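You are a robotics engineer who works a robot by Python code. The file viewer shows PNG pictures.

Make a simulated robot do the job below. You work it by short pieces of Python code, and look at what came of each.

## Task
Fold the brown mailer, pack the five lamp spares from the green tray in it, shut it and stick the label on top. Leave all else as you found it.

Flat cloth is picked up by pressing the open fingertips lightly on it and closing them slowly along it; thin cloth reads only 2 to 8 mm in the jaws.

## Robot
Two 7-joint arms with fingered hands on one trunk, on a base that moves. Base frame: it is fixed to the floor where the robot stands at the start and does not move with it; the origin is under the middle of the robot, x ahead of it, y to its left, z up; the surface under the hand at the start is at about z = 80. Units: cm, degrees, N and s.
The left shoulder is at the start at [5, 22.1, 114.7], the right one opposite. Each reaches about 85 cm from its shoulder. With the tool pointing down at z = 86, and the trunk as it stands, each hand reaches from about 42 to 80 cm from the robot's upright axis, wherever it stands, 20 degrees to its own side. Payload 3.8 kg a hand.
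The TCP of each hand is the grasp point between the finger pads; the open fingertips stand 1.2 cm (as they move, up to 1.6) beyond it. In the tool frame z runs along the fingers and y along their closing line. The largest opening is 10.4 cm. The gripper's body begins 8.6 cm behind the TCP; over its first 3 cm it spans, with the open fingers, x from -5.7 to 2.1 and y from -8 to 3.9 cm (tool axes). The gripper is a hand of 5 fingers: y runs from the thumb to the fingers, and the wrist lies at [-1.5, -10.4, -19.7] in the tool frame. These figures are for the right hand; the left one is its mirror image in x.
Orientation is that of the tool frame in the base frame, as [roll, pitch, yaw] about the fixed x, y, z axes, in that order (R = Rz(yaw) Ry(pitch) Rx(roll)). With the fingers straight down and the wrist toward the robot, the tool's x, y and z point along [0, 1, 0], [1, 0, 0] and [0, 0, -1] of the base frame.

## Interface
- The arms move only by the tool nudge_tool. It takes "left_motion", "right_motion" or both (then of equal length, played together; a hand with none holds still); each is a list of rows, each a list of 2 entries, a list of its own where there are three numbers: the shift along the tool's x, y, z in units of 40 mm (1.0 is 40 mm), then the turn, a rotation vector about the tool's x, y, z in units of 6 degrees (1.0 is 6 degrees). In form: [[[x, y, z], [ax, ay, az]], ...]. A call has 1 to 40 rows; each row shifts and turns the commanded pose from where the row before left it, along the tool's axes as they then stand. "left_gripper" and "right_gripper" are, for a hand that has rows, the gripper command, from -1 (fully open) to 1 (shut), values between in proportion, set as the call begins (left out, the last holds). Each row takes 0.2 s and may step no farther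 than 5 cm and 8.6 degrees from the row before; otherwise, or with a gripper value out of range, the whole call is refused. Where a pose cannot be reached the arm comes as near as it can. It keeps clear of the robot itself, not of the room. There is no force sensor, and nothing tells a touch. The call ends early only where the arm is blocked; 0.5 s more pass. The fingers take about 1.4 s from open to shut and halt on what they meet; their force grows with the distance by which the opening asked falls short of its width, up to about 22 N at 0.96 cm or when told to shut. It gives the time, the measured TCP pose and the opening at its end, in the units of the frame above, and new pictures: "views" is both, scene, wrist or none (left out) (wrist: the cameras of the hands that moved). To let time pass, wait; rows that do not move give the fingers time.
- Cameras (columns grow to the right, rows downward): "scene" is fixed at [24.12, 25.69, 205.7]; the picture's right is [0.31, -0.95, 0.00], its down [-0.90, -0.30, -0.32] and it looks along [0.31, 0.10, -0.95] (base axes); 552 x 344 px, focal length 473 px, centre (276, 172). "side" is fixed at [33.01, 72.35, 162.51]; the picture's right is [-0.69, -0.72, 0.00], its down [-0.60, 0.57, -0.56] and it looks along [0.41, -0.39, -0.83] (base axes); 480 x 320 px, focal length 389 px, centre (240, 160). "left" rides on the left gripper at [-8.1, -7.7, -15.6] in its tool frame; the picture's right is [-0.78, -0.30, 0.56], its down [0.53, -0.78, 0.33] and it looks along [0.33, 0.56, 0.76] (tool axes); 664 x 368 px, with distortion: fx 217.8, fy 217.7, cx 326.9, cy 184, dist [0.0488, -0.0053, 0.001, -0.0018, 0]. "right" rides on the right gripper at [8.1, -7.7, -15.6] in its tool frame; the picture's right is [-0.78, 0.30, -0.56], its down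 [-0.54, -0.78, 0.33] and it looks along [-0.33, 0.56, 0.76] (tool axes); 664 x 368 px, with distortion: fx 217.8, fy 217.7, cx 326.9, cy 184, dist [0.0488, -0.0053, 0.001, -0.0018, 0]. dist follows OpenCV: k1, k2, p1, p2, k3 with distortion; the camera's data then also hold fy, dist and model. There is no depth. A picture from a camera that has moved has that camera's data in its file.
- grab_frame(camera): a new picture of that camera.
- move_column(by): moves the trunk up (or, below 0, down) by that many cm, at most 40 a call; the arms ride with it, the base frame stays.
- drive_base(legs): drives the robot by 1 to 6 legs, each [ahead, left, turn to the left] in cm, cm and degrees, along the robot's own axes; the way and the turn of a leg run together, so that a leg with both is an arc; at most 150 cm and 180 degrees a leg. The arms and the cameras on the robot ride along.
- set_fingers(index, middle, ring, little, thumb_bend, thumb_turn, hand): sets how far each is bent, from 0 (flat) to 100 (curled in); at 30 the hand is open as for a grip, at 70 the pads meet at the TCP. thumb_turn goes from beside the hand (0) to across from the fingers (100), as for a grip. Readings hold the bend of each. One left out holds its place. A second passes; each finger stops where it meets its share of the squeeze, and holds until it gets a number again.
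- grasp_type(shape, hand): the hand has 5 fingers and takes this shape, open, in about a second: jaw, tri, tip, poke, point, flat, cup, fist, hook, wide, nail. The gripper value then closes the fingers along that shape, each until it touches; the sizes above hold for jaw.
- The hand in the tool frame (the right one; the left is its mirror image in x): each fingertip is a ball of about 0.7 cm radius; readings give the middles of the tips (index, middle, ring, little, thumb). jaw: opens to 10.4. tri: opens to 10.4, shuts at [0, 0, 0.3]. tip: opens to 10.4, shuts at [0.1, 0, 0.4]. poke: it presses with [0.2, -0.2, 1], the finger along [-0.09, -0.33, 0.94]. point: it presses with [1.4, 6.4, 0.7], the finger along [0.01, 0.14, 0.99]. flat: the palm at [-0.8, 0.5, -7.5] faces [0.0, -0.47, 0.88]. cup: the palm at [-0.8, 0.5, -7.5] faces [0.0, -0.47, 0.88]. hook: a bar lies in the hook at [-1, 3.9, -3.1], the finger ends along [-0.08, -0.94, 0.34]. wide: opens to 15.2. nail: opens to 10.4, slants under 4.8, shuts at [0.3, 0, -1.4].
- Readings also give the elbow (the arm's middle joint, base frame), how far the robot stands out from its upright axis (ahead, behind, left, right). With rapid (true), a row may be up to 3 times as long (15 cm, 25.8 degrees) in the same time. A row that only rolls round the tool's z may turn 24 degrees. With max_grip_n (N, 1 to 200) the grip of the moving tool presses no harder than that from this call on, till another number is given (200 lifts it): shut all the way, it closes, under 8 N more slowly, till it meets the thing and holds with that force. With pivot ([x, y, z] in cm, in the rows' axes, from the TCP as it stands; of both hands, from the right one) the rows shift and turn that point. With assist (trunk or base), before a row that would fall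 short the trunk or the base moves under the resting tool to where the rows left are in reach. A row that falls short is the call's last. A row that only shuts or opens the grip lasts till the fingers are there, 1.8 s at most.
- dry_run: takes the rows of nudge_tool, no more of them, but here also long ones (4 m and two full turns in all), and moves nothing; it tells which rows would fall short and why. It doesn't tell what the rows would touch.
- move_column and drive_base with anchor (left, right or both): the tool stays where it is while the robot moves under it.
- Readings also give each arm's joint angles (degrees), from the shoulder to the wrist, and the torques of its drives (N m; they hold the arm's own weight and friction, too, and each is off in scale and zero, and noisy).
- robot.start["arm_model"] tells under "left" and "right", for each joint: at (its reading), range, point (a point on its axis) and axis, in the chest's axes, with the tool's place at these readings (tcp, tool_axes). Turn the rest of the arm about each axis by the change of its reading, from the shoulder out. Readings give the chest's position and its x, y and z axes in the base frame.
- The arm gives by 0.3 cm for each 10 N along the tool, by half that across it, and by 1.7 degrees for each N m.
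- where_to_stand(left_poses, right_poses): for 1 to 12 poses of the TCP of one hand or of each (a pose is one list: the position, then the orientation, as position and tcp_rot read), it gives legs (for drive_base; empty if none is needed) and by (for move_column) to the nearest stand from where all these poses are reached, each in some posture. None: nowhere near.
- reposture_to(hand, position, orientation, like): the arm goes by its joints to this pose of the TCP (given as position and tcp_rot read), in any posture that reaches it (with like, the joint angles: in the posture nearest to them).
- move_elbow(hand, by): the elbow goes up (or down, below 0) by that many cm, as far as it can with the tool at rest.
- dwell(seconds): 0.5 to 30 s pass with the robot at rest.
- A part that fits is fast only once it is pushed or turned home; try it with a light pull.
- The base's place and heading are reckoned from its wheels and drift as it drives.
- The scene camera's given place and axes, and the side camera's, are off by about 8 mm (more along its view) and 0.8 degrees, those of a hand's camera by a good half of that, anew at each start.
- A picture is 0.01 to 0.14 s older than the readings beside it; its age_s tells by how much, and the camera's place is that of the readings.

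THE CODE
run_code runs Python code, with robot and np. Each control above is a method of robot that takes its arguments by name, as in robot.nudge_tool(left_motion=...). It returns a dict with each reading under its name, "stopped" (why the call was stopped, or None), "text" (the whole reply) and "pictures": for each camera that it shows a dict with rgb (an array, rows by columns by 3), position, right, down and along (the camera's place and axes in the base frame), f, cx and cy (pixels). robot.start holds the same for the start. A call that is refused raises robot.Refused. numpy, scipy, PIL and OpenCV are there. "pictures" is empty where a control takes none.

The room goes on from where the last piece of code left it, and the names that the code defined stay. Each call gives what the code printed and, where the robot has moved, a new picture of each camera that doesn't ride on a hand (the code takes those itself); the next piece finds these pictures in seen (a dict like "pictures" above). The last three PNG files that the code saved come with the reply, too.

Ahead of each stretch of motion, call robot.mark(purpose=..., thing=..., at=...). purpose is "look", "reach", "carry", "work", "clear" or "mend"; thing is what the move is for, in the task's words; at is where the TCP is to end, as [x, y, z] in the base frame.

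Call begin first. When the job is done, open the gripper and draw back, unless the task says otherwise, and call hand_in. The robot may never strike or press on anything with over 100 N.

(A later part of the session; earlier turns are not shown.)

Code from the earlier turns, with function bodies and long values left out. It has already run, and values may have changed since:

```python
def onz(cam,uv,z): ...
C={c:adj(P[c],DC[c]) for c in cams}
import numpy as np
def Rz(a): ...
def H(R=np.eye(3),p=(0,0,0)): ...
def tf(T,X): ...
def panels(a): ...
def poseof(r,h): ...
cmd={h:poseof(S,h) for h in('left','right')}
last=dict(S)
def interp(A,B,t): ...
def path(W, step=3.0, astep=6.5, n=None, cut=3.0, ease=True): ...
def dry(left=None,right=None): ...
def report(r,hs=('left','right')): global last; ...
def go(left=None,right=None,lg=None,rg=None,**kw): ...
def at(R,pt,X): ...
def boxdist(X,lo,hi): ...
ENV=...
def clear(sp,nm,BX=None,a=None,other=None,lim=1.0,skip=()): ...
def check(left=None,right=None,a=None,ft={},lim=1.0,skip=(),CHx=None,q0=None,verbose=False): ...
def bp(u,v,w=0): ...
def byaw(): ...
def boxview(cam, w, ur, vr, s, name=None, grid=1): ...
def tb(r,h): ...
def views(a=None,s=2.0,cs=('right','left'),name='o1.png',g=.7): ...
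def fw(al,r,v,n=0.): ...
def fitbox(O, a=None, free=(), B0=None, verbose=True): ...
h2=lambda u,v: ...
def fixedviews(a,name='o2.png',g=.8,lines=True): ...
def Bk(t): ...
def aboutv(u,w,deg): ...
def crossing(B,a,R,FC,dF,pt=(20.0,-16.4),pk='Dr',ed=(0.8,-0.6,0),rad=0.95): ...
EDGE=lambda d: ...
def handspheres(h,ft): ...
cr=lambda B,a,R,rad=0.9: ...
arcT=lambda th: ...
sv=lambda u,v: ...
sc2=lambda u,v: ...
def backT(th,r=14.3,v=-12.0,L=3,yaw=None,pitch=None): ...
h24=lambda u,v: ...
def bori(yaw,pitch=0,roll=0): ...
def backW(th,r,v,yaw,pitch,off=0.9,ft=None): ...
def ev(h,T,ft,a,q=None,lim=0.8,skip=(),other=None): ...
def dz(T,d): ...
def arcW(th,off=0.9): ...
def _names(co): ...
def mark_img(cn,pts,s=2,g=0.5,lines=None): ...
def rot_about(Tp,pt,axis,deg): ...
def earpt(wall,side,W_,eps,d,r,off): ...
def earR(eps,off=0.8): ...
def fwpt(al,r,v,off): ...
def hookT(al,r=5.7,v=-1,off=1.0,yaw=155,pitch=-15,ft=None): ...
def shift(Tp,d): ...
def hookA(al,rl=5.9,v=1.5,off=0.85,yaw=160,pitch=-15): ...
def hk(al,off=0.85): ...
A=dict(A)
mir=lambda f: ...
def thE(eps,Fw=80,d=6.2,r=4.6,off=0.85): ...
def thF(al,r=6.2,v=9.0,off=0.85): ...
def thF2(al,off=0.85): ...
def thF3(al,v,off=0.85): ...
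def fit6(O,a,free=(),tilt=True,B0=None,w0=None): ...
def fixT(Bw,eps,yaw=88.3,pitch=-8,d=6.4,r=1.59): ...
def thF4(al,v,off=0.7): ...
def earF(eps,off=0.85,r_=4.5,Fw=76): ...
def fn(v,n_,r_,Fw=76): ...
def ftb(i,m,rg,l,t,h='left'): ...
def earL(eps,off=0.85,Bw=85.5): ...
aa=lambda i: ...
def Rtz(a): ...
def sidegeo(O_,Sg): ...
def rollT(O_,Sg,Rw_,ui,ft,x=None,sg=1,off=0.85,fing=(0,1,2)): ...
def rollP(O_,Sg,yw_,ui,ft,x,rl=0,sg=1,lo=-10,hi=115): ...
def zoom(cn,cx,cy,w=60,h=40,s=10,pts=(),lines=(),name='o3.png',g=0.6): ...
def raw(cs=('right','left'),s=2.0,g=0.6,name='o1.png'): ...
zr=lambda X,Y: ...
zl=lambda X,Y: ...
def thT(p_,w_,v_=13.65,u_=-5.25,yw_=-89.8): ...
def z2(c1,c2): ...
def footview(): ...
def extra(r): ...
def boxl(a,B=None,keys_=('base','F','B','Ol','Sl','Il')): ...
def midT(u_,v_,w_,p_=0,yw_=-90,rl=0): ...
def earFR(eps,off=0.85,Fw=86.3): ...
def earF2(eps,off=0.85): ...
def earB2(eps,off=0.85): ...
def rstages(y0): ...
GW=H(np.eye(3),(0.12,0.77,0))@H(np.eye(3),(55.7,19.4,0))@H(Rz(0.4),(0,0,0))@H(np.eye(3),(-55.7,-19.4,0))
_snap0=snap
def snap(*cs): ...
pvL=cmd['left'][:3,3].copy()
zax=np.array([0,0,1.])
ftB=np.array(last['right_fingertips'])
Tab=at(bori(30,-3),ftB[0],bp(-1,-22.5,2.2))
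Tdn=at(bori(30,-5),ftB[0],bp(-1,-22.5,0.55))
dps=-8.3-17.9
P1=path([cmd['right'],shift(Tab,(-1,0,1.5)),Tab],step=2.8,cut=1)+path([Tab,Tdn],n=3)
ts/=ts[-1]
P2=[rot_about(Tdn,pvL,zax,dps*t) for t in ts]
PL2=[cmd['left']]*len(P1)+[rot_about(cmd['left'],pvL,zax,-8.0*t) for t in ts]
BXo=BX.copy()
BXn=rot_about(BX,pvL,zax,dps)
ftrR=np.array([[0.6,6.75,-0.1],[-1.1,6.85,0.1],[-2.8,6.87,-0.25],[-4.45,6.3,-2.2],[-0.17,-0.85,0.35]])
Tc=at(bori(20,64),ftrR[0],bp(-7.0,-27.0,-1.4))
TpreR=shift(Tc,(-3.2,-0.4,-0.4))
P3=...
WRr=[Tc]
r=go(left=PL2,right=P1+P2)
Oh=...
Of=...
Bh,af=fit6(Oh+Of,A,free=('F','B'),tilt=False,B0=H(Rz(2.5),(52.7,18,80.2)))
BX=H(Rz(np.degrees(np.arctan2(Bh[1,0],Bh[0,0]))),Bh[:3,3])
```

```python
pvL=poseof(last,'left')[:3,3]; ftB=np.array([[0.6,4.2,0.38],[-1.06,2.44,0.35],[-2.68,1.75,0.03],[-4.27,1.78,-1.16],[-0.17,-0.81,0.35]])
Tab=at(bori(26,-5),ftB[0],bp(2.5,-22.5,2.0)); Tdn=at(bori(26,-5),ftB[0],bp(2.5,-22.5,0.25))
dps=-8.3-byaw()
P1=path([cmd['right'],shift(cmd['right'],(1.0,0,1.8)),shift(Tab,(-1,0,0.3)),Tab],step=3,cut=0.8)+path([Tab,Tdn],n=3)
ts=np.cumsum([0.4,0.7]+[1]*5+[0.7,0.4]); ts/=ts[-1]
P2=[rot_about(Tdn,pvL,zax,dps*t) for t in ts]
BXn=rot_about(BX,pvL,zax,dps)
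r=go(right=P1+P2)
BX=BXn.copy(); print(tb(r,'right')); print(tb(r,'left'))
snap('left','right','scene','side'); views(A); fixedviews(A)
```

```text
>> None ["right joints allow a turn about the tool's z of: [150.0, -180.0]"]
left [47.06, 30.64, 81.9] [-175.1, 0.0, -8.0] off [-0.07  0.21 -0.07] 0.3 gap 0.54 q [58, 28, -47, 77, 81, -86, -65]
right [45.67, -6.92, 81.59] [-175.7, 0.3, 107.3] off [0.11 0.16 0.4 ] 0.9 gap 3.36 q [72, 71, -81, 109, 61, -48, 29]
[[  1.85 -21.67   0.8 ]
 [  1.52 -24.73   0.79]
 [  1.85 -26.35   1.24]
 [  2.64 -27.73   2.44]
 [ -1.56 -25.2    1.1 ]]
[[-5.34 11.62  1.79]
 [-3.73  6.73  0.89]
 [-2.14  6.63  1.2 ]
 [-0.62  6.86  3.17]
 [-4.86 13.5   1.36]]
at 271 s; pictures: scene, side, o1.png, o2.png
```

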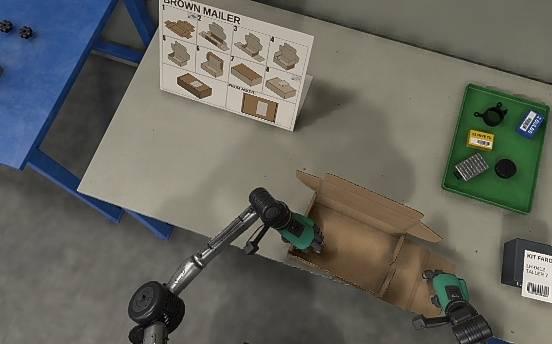

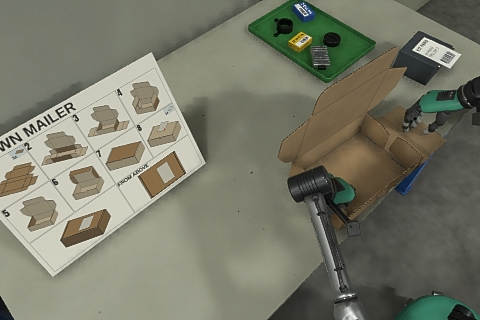

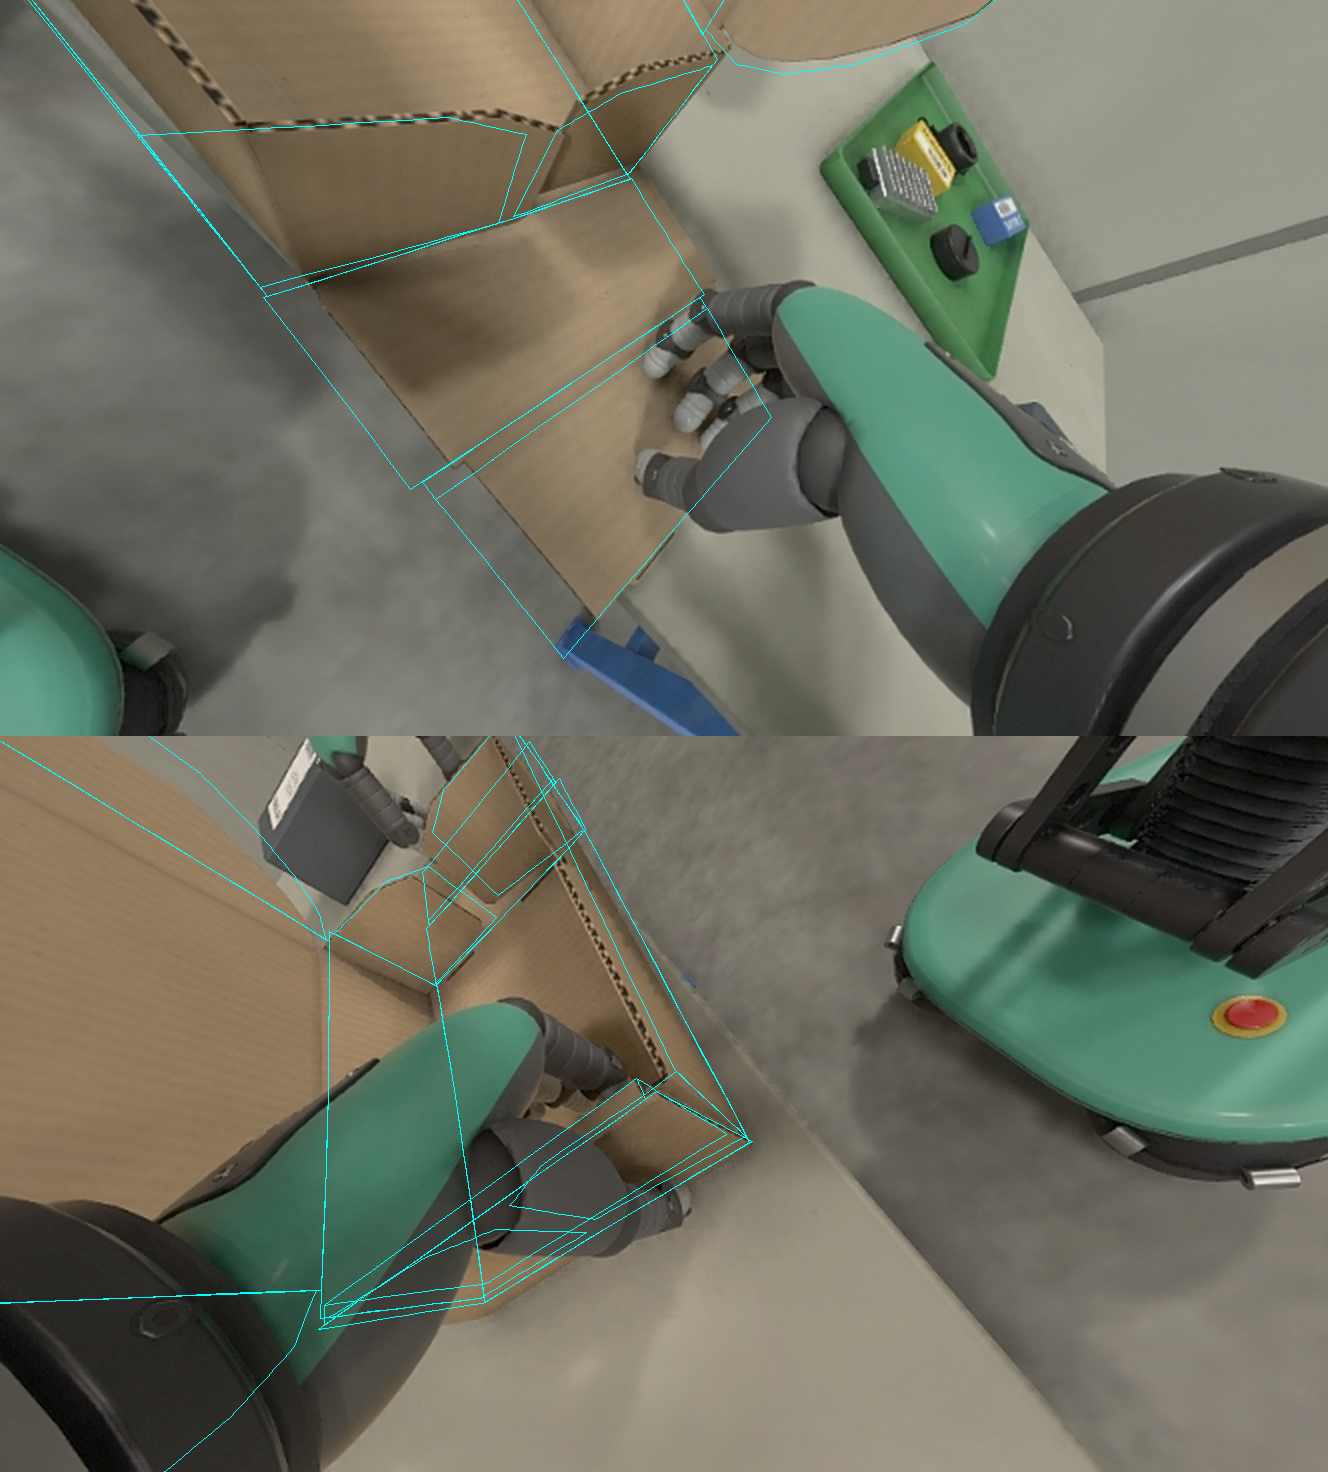

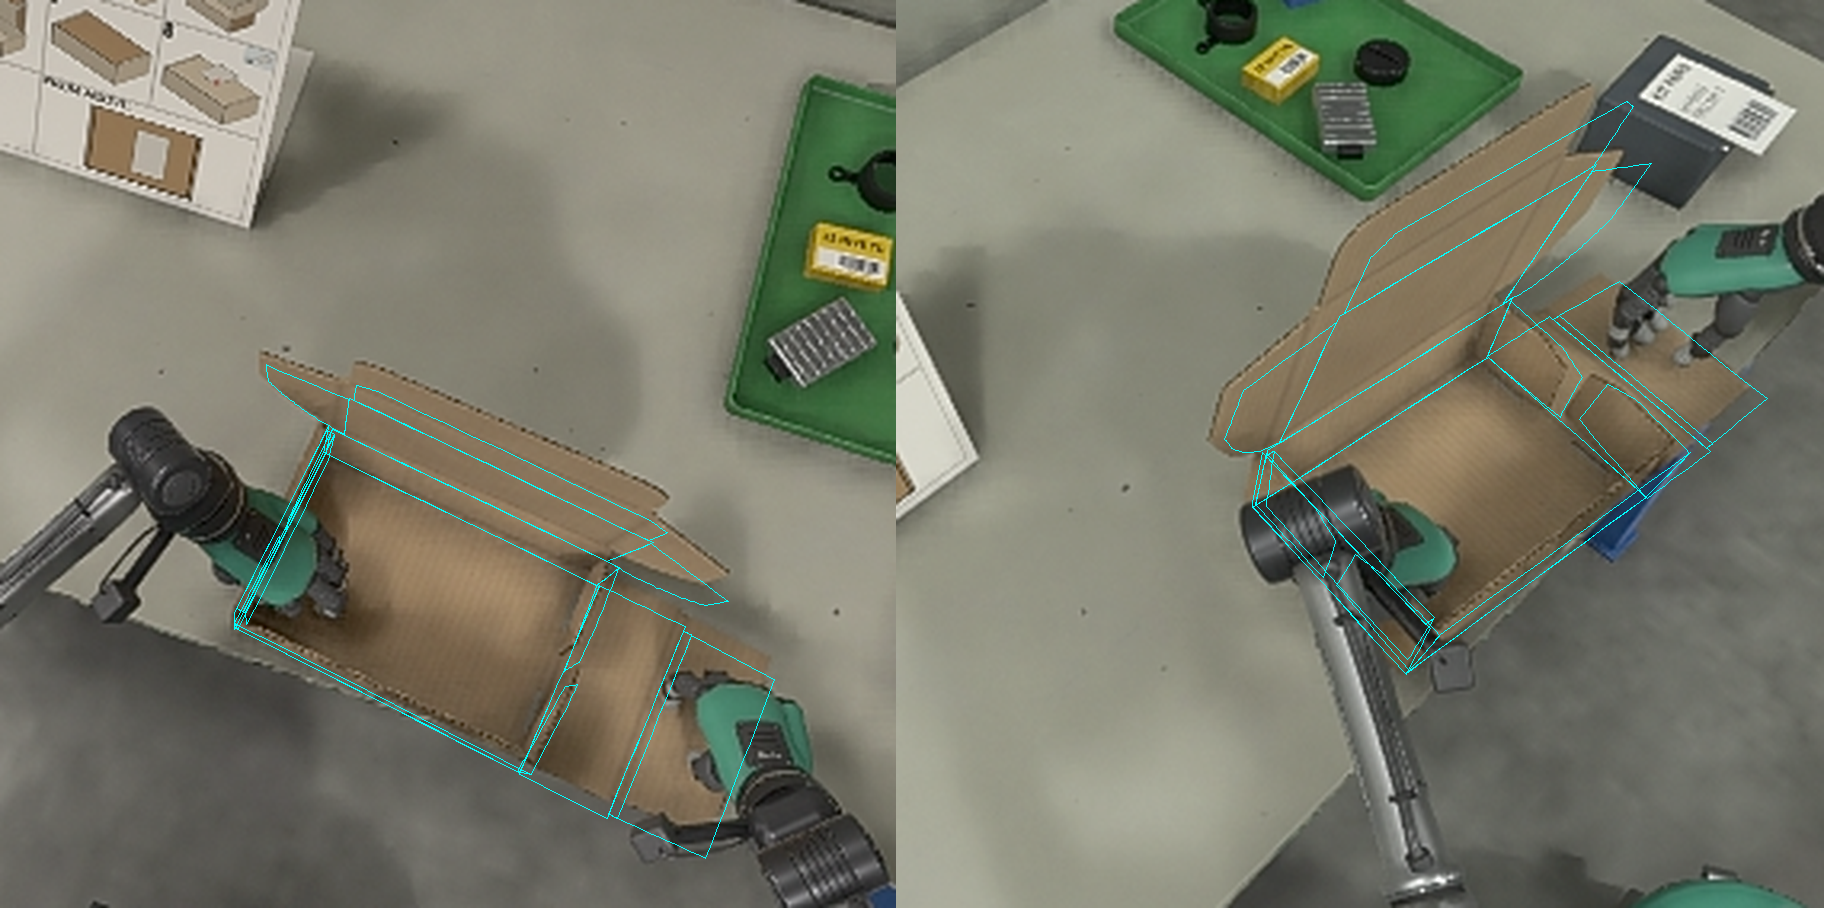

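```python
import inspect
print(BX, A if 'A' in globals() else None)
snap('left','right','scene','side')
print({k:v for k,v in last.items() if k not in ('text','pictures')})
raw()
fixedviews(A)
```

```text
[[ 0.99  0.14  0.   50.1 ]
 [-0.14  0.99  0.   17.38]
 [ 0.    0.    1.   80.2 ]
 [ 0.    0.    0.    1.  ]] {'B': 90, 'L': 8, 'Dr': 8, 'Dl': -0.8, 'Bl': 90, 'Br': 88, 'F': 84, 'Fl': 90, 'Fr': 85, 'Ol': 89, 'Il': 180}
{'stopped': None, 'time_s': 271.1, 'left_position': [47.06, 30.64, 81.9], 'left_tcp_rot': [-175.1, 0.0, -8.0], 'left_finger_gap': 0.54, 'left_shape': 'fingers', 'left_bend': [71.0, 29.0, 30.0, 30.0, 77.0, 100.0], 'left_fingertips': [[-0.42, 1.05, -0.18], [1.16, 6.0, 0.3], [2.75, 6.08, -0.02], [4.27, 5.69, -1.96], [0.07, -0.79, 0.41]], 'left_joint angles': [58.1, 28.3, -47.2, 77.2, 80.6, -86.1, -65.3], 'left_joint torques': [12.04, 0.89, 6.29, 6.31, 0.65, 0.28, -0.1], 'left_elbow': [20.6, 54.41, 99.05], 'right_position': [45.67, -6.92, 81.59], 'right_tcp_rot': [-175.7, 0.3, 107.3], 'right_finger_gap': 3.36, 'right_shape': 'fingers', 'right_bend': [46.0, 59.0, 62.0, 64.0, 72.0, 100.0], 'right_fingertips': [[1.55, 3.8, 0.3], [-1.07, 2.19, 0.44], [-2.68, 1.75, 0.03], [-4.27, 1.78, -1.16], [-0.17, -0.81, 0.35]], 'right_joint angles': [72.0, 71.3, -81.0, 109.1, 60.9, -48.3, 29.4], 'right_joint torques': [9.99, 5.66, 4.46, 1.43, 0.46, -0.18, 0.16], 'right_elbow': [11.26, -28.78, 109.68], "right joints allow a turn about the tool's z of": [150.0, -180.0], 'trunk travel left (down, up)': [-22.5, 23.1], 'robot x, y, heading': [-5.87, 19.75, 0.7], 'stands out': [61.0, 37.0, 42.1, 55.7], 'chest position': [-4.5, 19.69, 115.13], 'chest axes': [[0.9898, 0.0148, -0.1415], [-0.015, 0.9999, -0.0003], [0.1415, 0.0024, 0.9899]]}
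at 271 s; pictures: o1.png, o2.png
```

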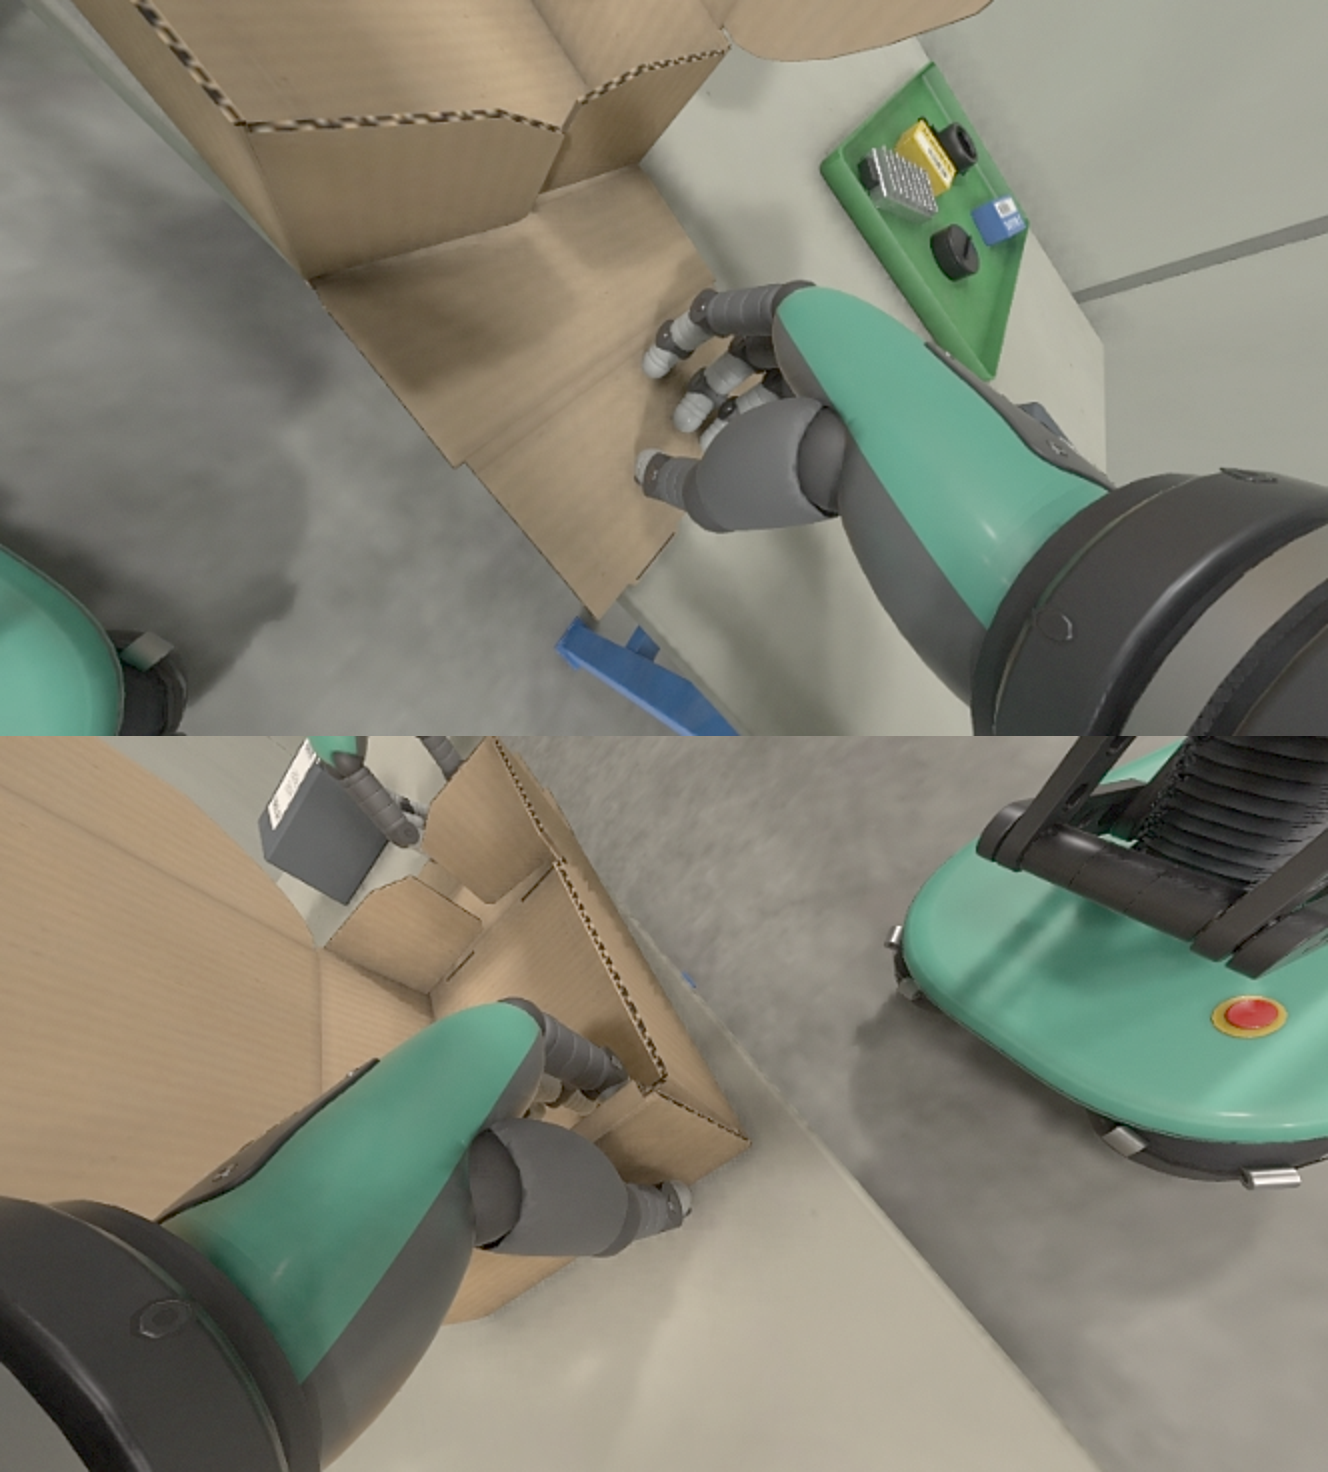

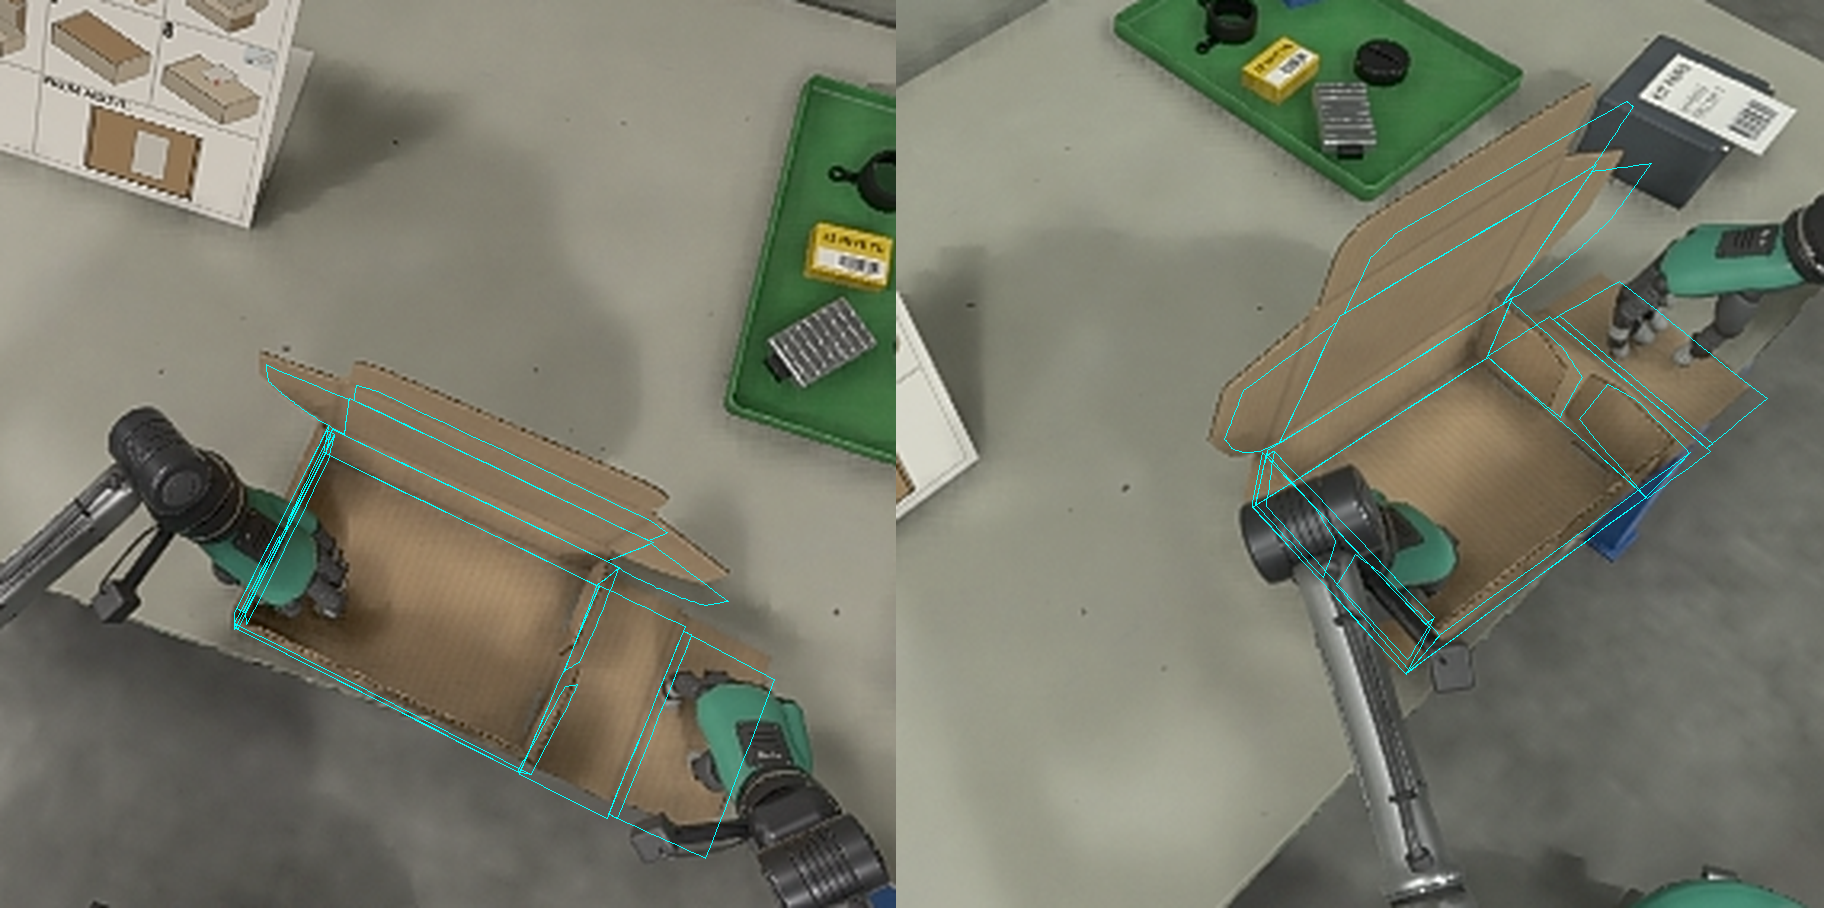

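```python
Pn=panels(A)
for k,v in Pn.items(): print(k,np.round(v[1],2).tolist())
views(A)
print(cmd['left'][:3,3],cmd['right'][:3,3])
print(tb(last,'left'),tb(last,'right'))
print(ftrR if 'ftrR' in globals() else None)
```

```text
base [[-8.45, -12.78, 0.0], [8.45, -12.78, 0.0], [8.45, 12.78, 0.0], [-8.45, 12.78, 0.0]]
F [[-8.45, -12.55, 0.0], [-8.45, 12.55, 0.0], [-9.22, 12.55, 7.36], [-9.22, -12.55, 7.36]]
B [[8.45, -12.55, 0.0], [8.45, 12.55, 0.0], [8.45, 12.55, 7.55], [8.45, -12.55, 7.55]]
L [[8.45, -11.45, 7.55], [8.45, 11.45, 7.55], [6.15, 11.45, 23.94], [6.15, -11.45, 23.94]]
T [[6.15, -11.1, 23.94], [6.15, 11.1, 23.94], [5.36, 11.1, 29.53], [5.18, 9.6, 30.82], [5.18, -9.6, 30.82], [5.36, -11.1, 29.53]]
Fl [[-8.48, 12.55, 0.25], [-0.67, 12.55, 1.07], [-1.23, 12.55, 6.39], [-3.79, 12.55, 7.33], [-9.21, 12.55, 7.21]]
Bl [[8.45, 12.55, 0.25], [0.6, 12.55, 0.25], [0.6, 12.55, 5.6], [3.05, 12.55, 6.8], [8.45, 12.55, 7.25]]
Dl [[8.42, 11.45, 7.75], [8.37, 13.45, 8.35], [8.17, 15.25, 9.93], [7.88, 16.85, 12.12], [7.53, 18.15, 14.79], [6.65, 18.15, 21.03], [6.24, 11.45, 23.25]]
Ol [[-8.55, 12.78, 0.0], [8.55, 12.78, 0.0], [8.55, 12.91, 7.55], [-8.55, 12.91, 7.55]]
Sl [[-8.15, 12.91, 7.55], [8.15, 12.91, 7.55], [8.15, 12.16, 7.56], [-8.15, 12.16, 7.56]]
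Il [[-8.15, 12.16, 7.56], [8.15, 12.16, 7.56], [7.8, 12.03, 0.26], [-7.8, 12.03, 0.26]]
Fr [[-8.48, -12.55, 0.25], [-0.7, -13.23, 1.07], [-1.26, -13.23, 6.39], [-3.81, -13.02, 7.33], [-9.21, -12.55, 7.21]]
Br [[8.45, -12.55, 0.25], [0.6, -12.82, 0.25], [0.6, -12.82, 5.6], [3.05, -12.74, 6.8], [8.45, -12.55, 7.25]]
Dr [[8.42, -11.45, 7.75], [8.06, -13.43, 8.3], [7.59, -15.21, 9.85], [7.07, -16.8, 12.0], [6.51, -18.08, 14.65], [5.63, -18.08, 20.89], [6.24, -11.45, 23.25]]
Or [[-8.55, -12.78, 0.0], [8.55, -12.78, 0.0], [8.55, -20.33, 0.0], [-8.55, -20.33, 0.0]]
Sr [[-8.15, -20.33, 0.0], [8.15, -20.33, 0.0], [8.15, -21.08, 0.0], [-8.15, -21.08, 0.0]]
Ir [[-8.15, -21.08, 0.0], [8.15, -21.08, 0.0], [7.8, -28.38, 0.0], [-7.8, -28.38, 0.0]]
[47.13 30.43 81.97] [45.56 -7.08 81.19]
[[-5.34 11.62  1.79]
 [-3.73  6.73  0.89]
 [-2.14  6.63  1.2 ]
 [-0.62  6.86  3.17]
 [-4.86 13.5   1.36]] [[  1.85 -21.67   0.8 ]
 [  1.52 -24.73   0.79]
 [  1.85 -26.35   1.24]
 [  2.64 -27.73   2.44]
 [ -1.56 -25.2    1.1 ]]
[[ 0.6   6.75 -0.1 ]
 [-1.1   6.85  0.1 ]
 [-2.8   6.87 -0.25]
 [-4.45  6.3  -2.2 ]
 [-0.17 -0.85  0.35]]
at 271 s; pictures: o1.png
```

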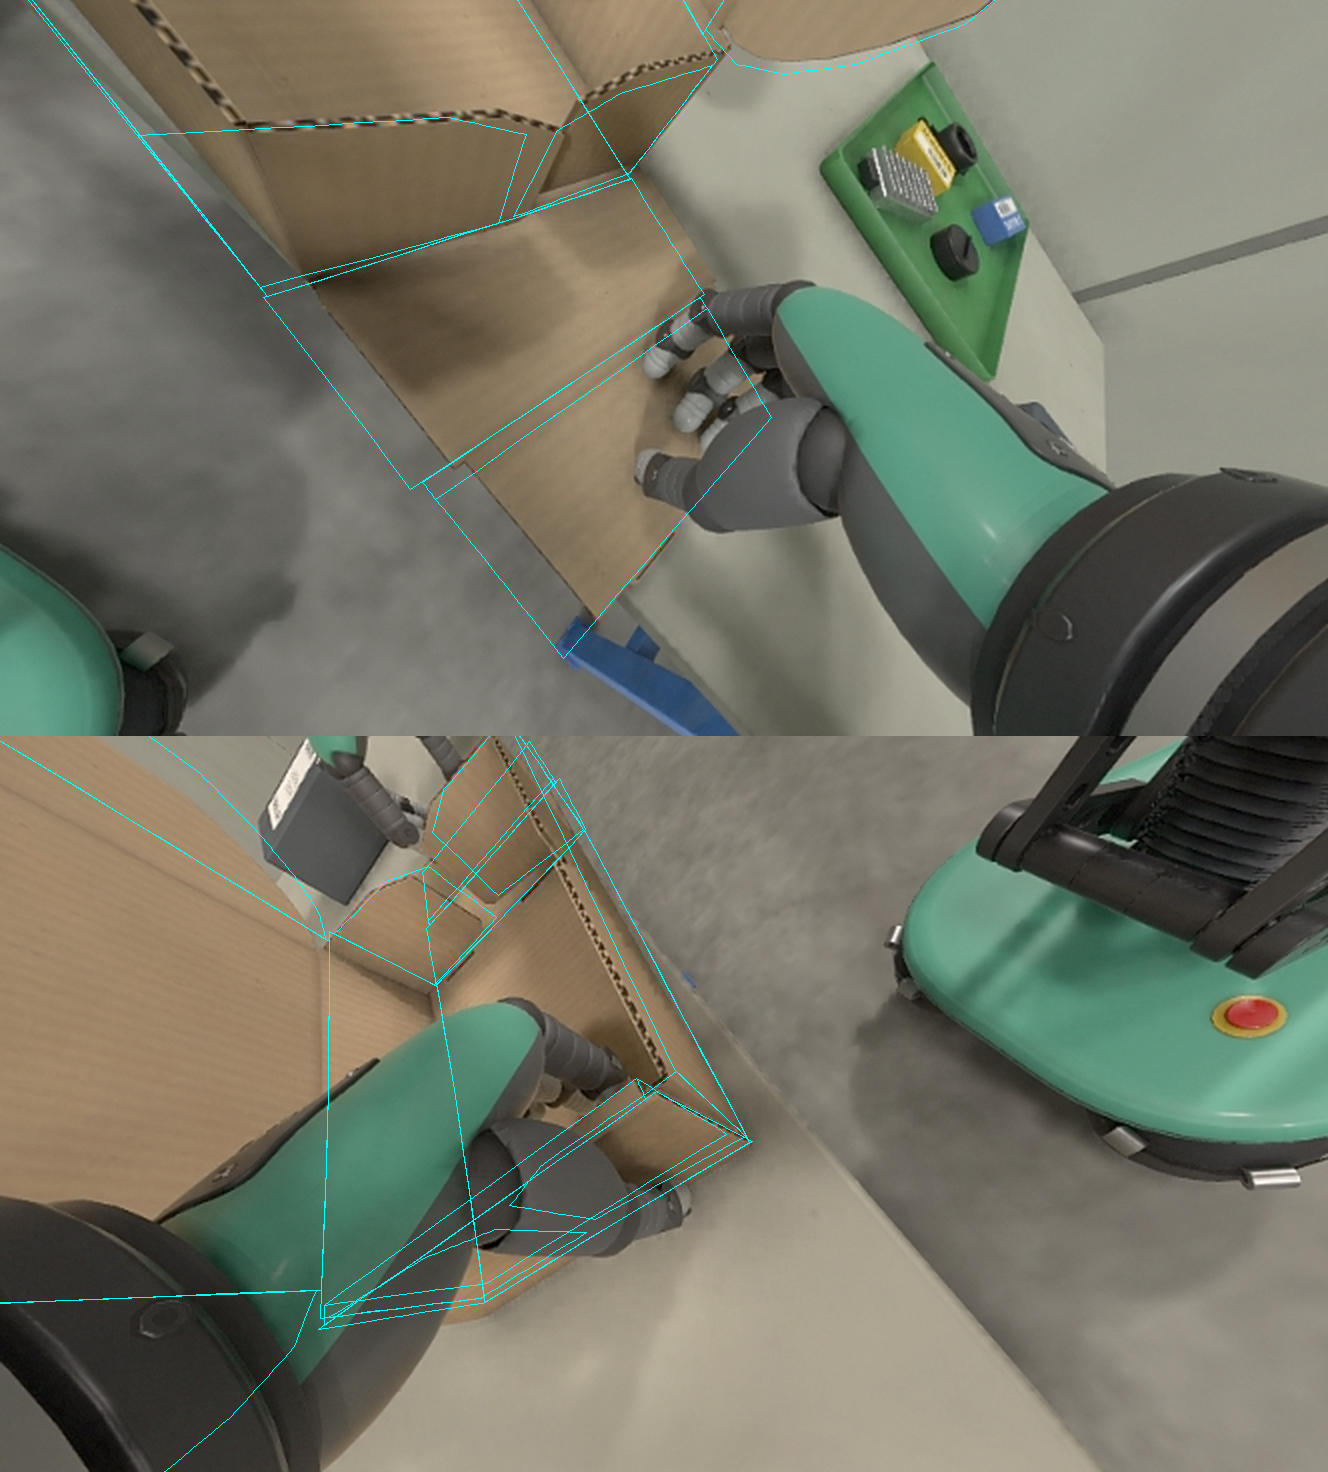

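```python
hl=lambda u,v:(u/2,(v-736)/2)
O=[('right',h2(453,467),'Or',-8.55,-20.33),('right',h2(597,617),'Ir',-7.8,-28.05),('right',h2(310,284),'Or',-8.55,-12.78),('right',h2(640,165),'Or',8.55,-12.78),
   ('left',hl(750,1142),'Ol',-8.55,12.78),('right',h2(243,124),'F',-8.45-7.4,-12.55)]
A['Or']=0;A['Ir']=0
B2,a2=fit6(O,A,['F'],tilt=False)
BXold=BX.copy(); BX=B2; A=a2
print(BX,byaw())
views(A)
# table edge from right cam
for px in [(622,594),(700,690),(235,210),(160,125)]:
    X=onz(C['right'],h2(*px),80.1); print(px,np.round(X,2),np.round(tf(np.linalg.inv(BX),X),2))
for px in [(660,945),(800,1118),(1090,1460)]:
    X=onz(C['left'],hl(*px),80.1); print(px,np.round(X,2),np.round(tf(np.linalg.inv(BX),X),2))
print(tb(last,'left'),tb(last,'right'))
zoom('right',310,300,50,36,10)
```

```text
fit [50.78 17.49 -6.1  -0.    0.    0.   86.36] ['F']
 res [[0.0, -0.1], [-0.1, -0.2], [-0.1, 0.2], [-0.0, 0.1], [-0.1, -0.1], [0.0, 0.0]]
[[ 0.99  0.11  0.   50.78]
 [-0.11  0.99  0.   17.49]
 [ 0.    0.    1.   80.2 ]
 [ 0.    0.    0.    1.  ]] -6.09559137004181
(622, 594) [ 41.21 -10.16  80.1 ] [ -6.58 -28.51  -0.1 ]
(700, 690) [ 40.87 -15.53  80.1 ] [ -6.34 -33.89  -0.1 ]
(235, 210) [41.07  8.76 80.1 ] [-8.72 -9.71 -0.1 ]
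(160, 125) [41.33 11.75 80.1 ] [-8.78 -6.71 -0.1 ]
(660, 945) [41.09 19.05 80.1 ] [-9.8   0.51 -0.1 ]
(800, 1118) [41.42 31.72 80.1 ] [-10.81  13.16  -0.1 ]
(1090, 1460) [41.58 43.04 80.1 ] [-11.85  24.43  -0.1 ]
[[-5.55 11.63  1.79]
 [-4.13  6.69  0.89]
 [-2.54  6.53  1.2 ]
 [-1.02  6.7   3.17]
 [-4.99 13.5   1.36]] [[  0.36 -21.9    0.8 ]
 [ -0.09 -24.95   0.79]
 [  0.18 -26.59   1.24]
 [  0.92 -27.99   2.44]
 [ -3.18 -25.31   1.1 ]]
at 271 s; pictures: o1.png, o3.png
```

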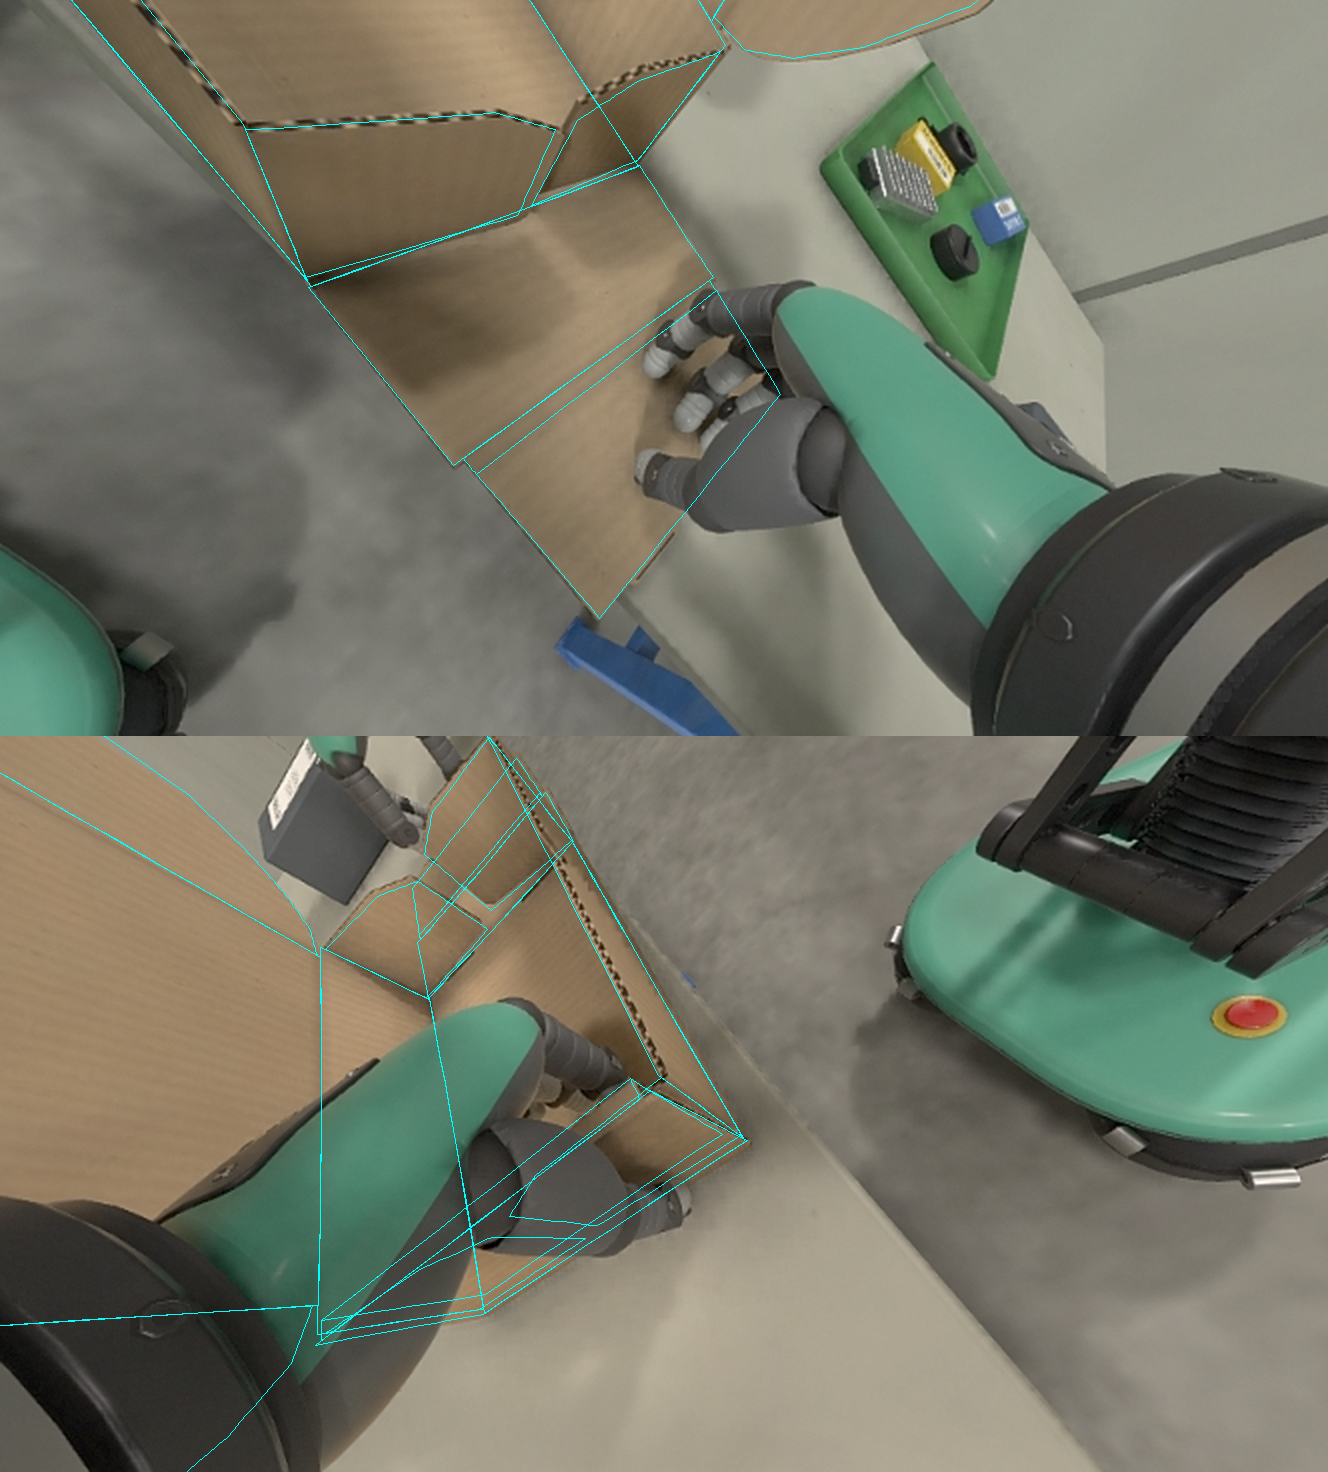

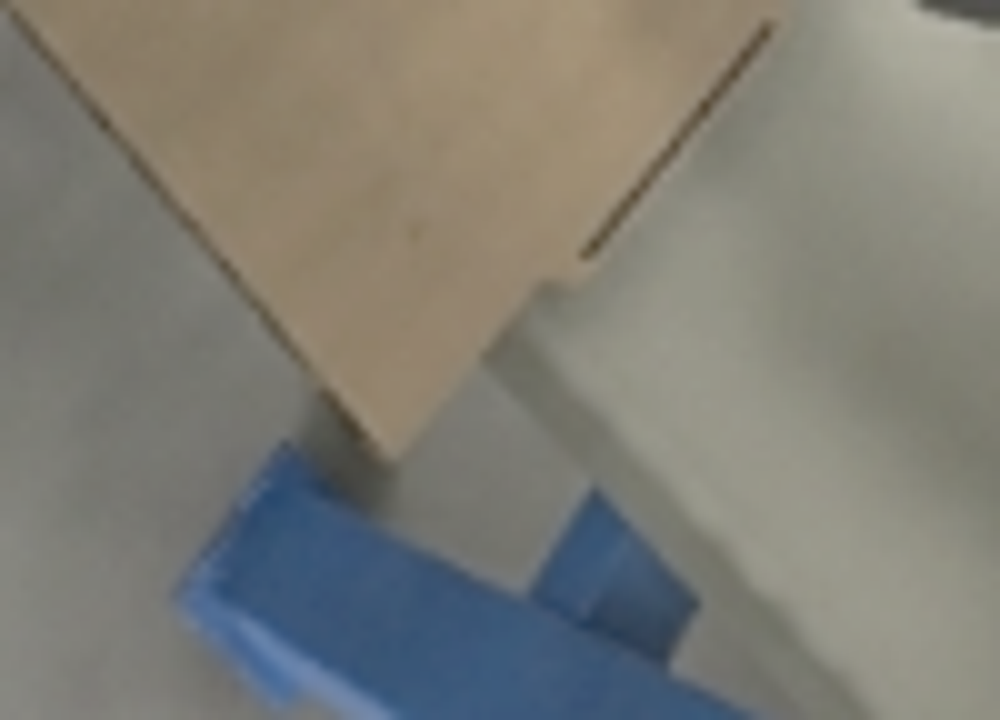

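```python
piv=bp(-5.3,12.5,1.5)
T0=cmd['right'].copy()
T1=dz(T0,-0.08) if False else T0.copy()
T1[2,3]-=0.08
T2=rot_about(T1,piv,[0,0,1],-2.3)
print(T2[:3,3]-T0[:3,3])
robot.mark(purpose='work',thing='brown mailer',at=list(np.round(T2[:3,3],1)))
Wp=[interp(T1,T2,s) for s in (0.2,0.5,0.8,1.0)]
r=go(right=Wp)
report(r); print(extra(r))
snap('left','right','scene','side'); views(A)
print(tb(last,'right'))
```

```text
[-1.51  0.08 -0.08]
>> None ["right joints allow a turn about the tool's z of: [150.0, -180.0]"]
left [47.05, 30.64, 81.9] [-175.2, 0.1, -8.0] off [-0.08  0.21 -0.07] 0.3 gap 0.54 q [58, 28, -47, 77, 81, -86, -65]
right [44.32, -6.89, 81.63] [-175.7, 0.4, 105.3] off [0.27 0.1  0.52] 0.8 gap 3.41 q [71, 73, -81, 113, 58, -49, 35]
>> None ["right joints allow a turn about the tool's z of: [150.0, -180.0]"]
left [47.05, 30.64, 81.9] [-175.2, 0.1, -8.0] off [-0.08  0.21 -0.07] 0.3 gap 0.54 q [58, 28, -47, 77, 81, -86, -65]
right [44.32, -6.89, 81.63] [-175.7, 0.4, 105.3] off [0.27 0.1  0.52] 0.8 gap 3.41 q [71, 73, -81, 113, 58, -49, 35]
[]
[[ -0.98 -22.24   0.91]
 [ -1.24 -24.97   0.87]
 [ -1.23 -26.79   1.29]
 [ -0.54 -28.22   2.48]
 [ -4.55 -25.39   1.14]]
at 272 s; pictures: scene, side, o1.png
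```

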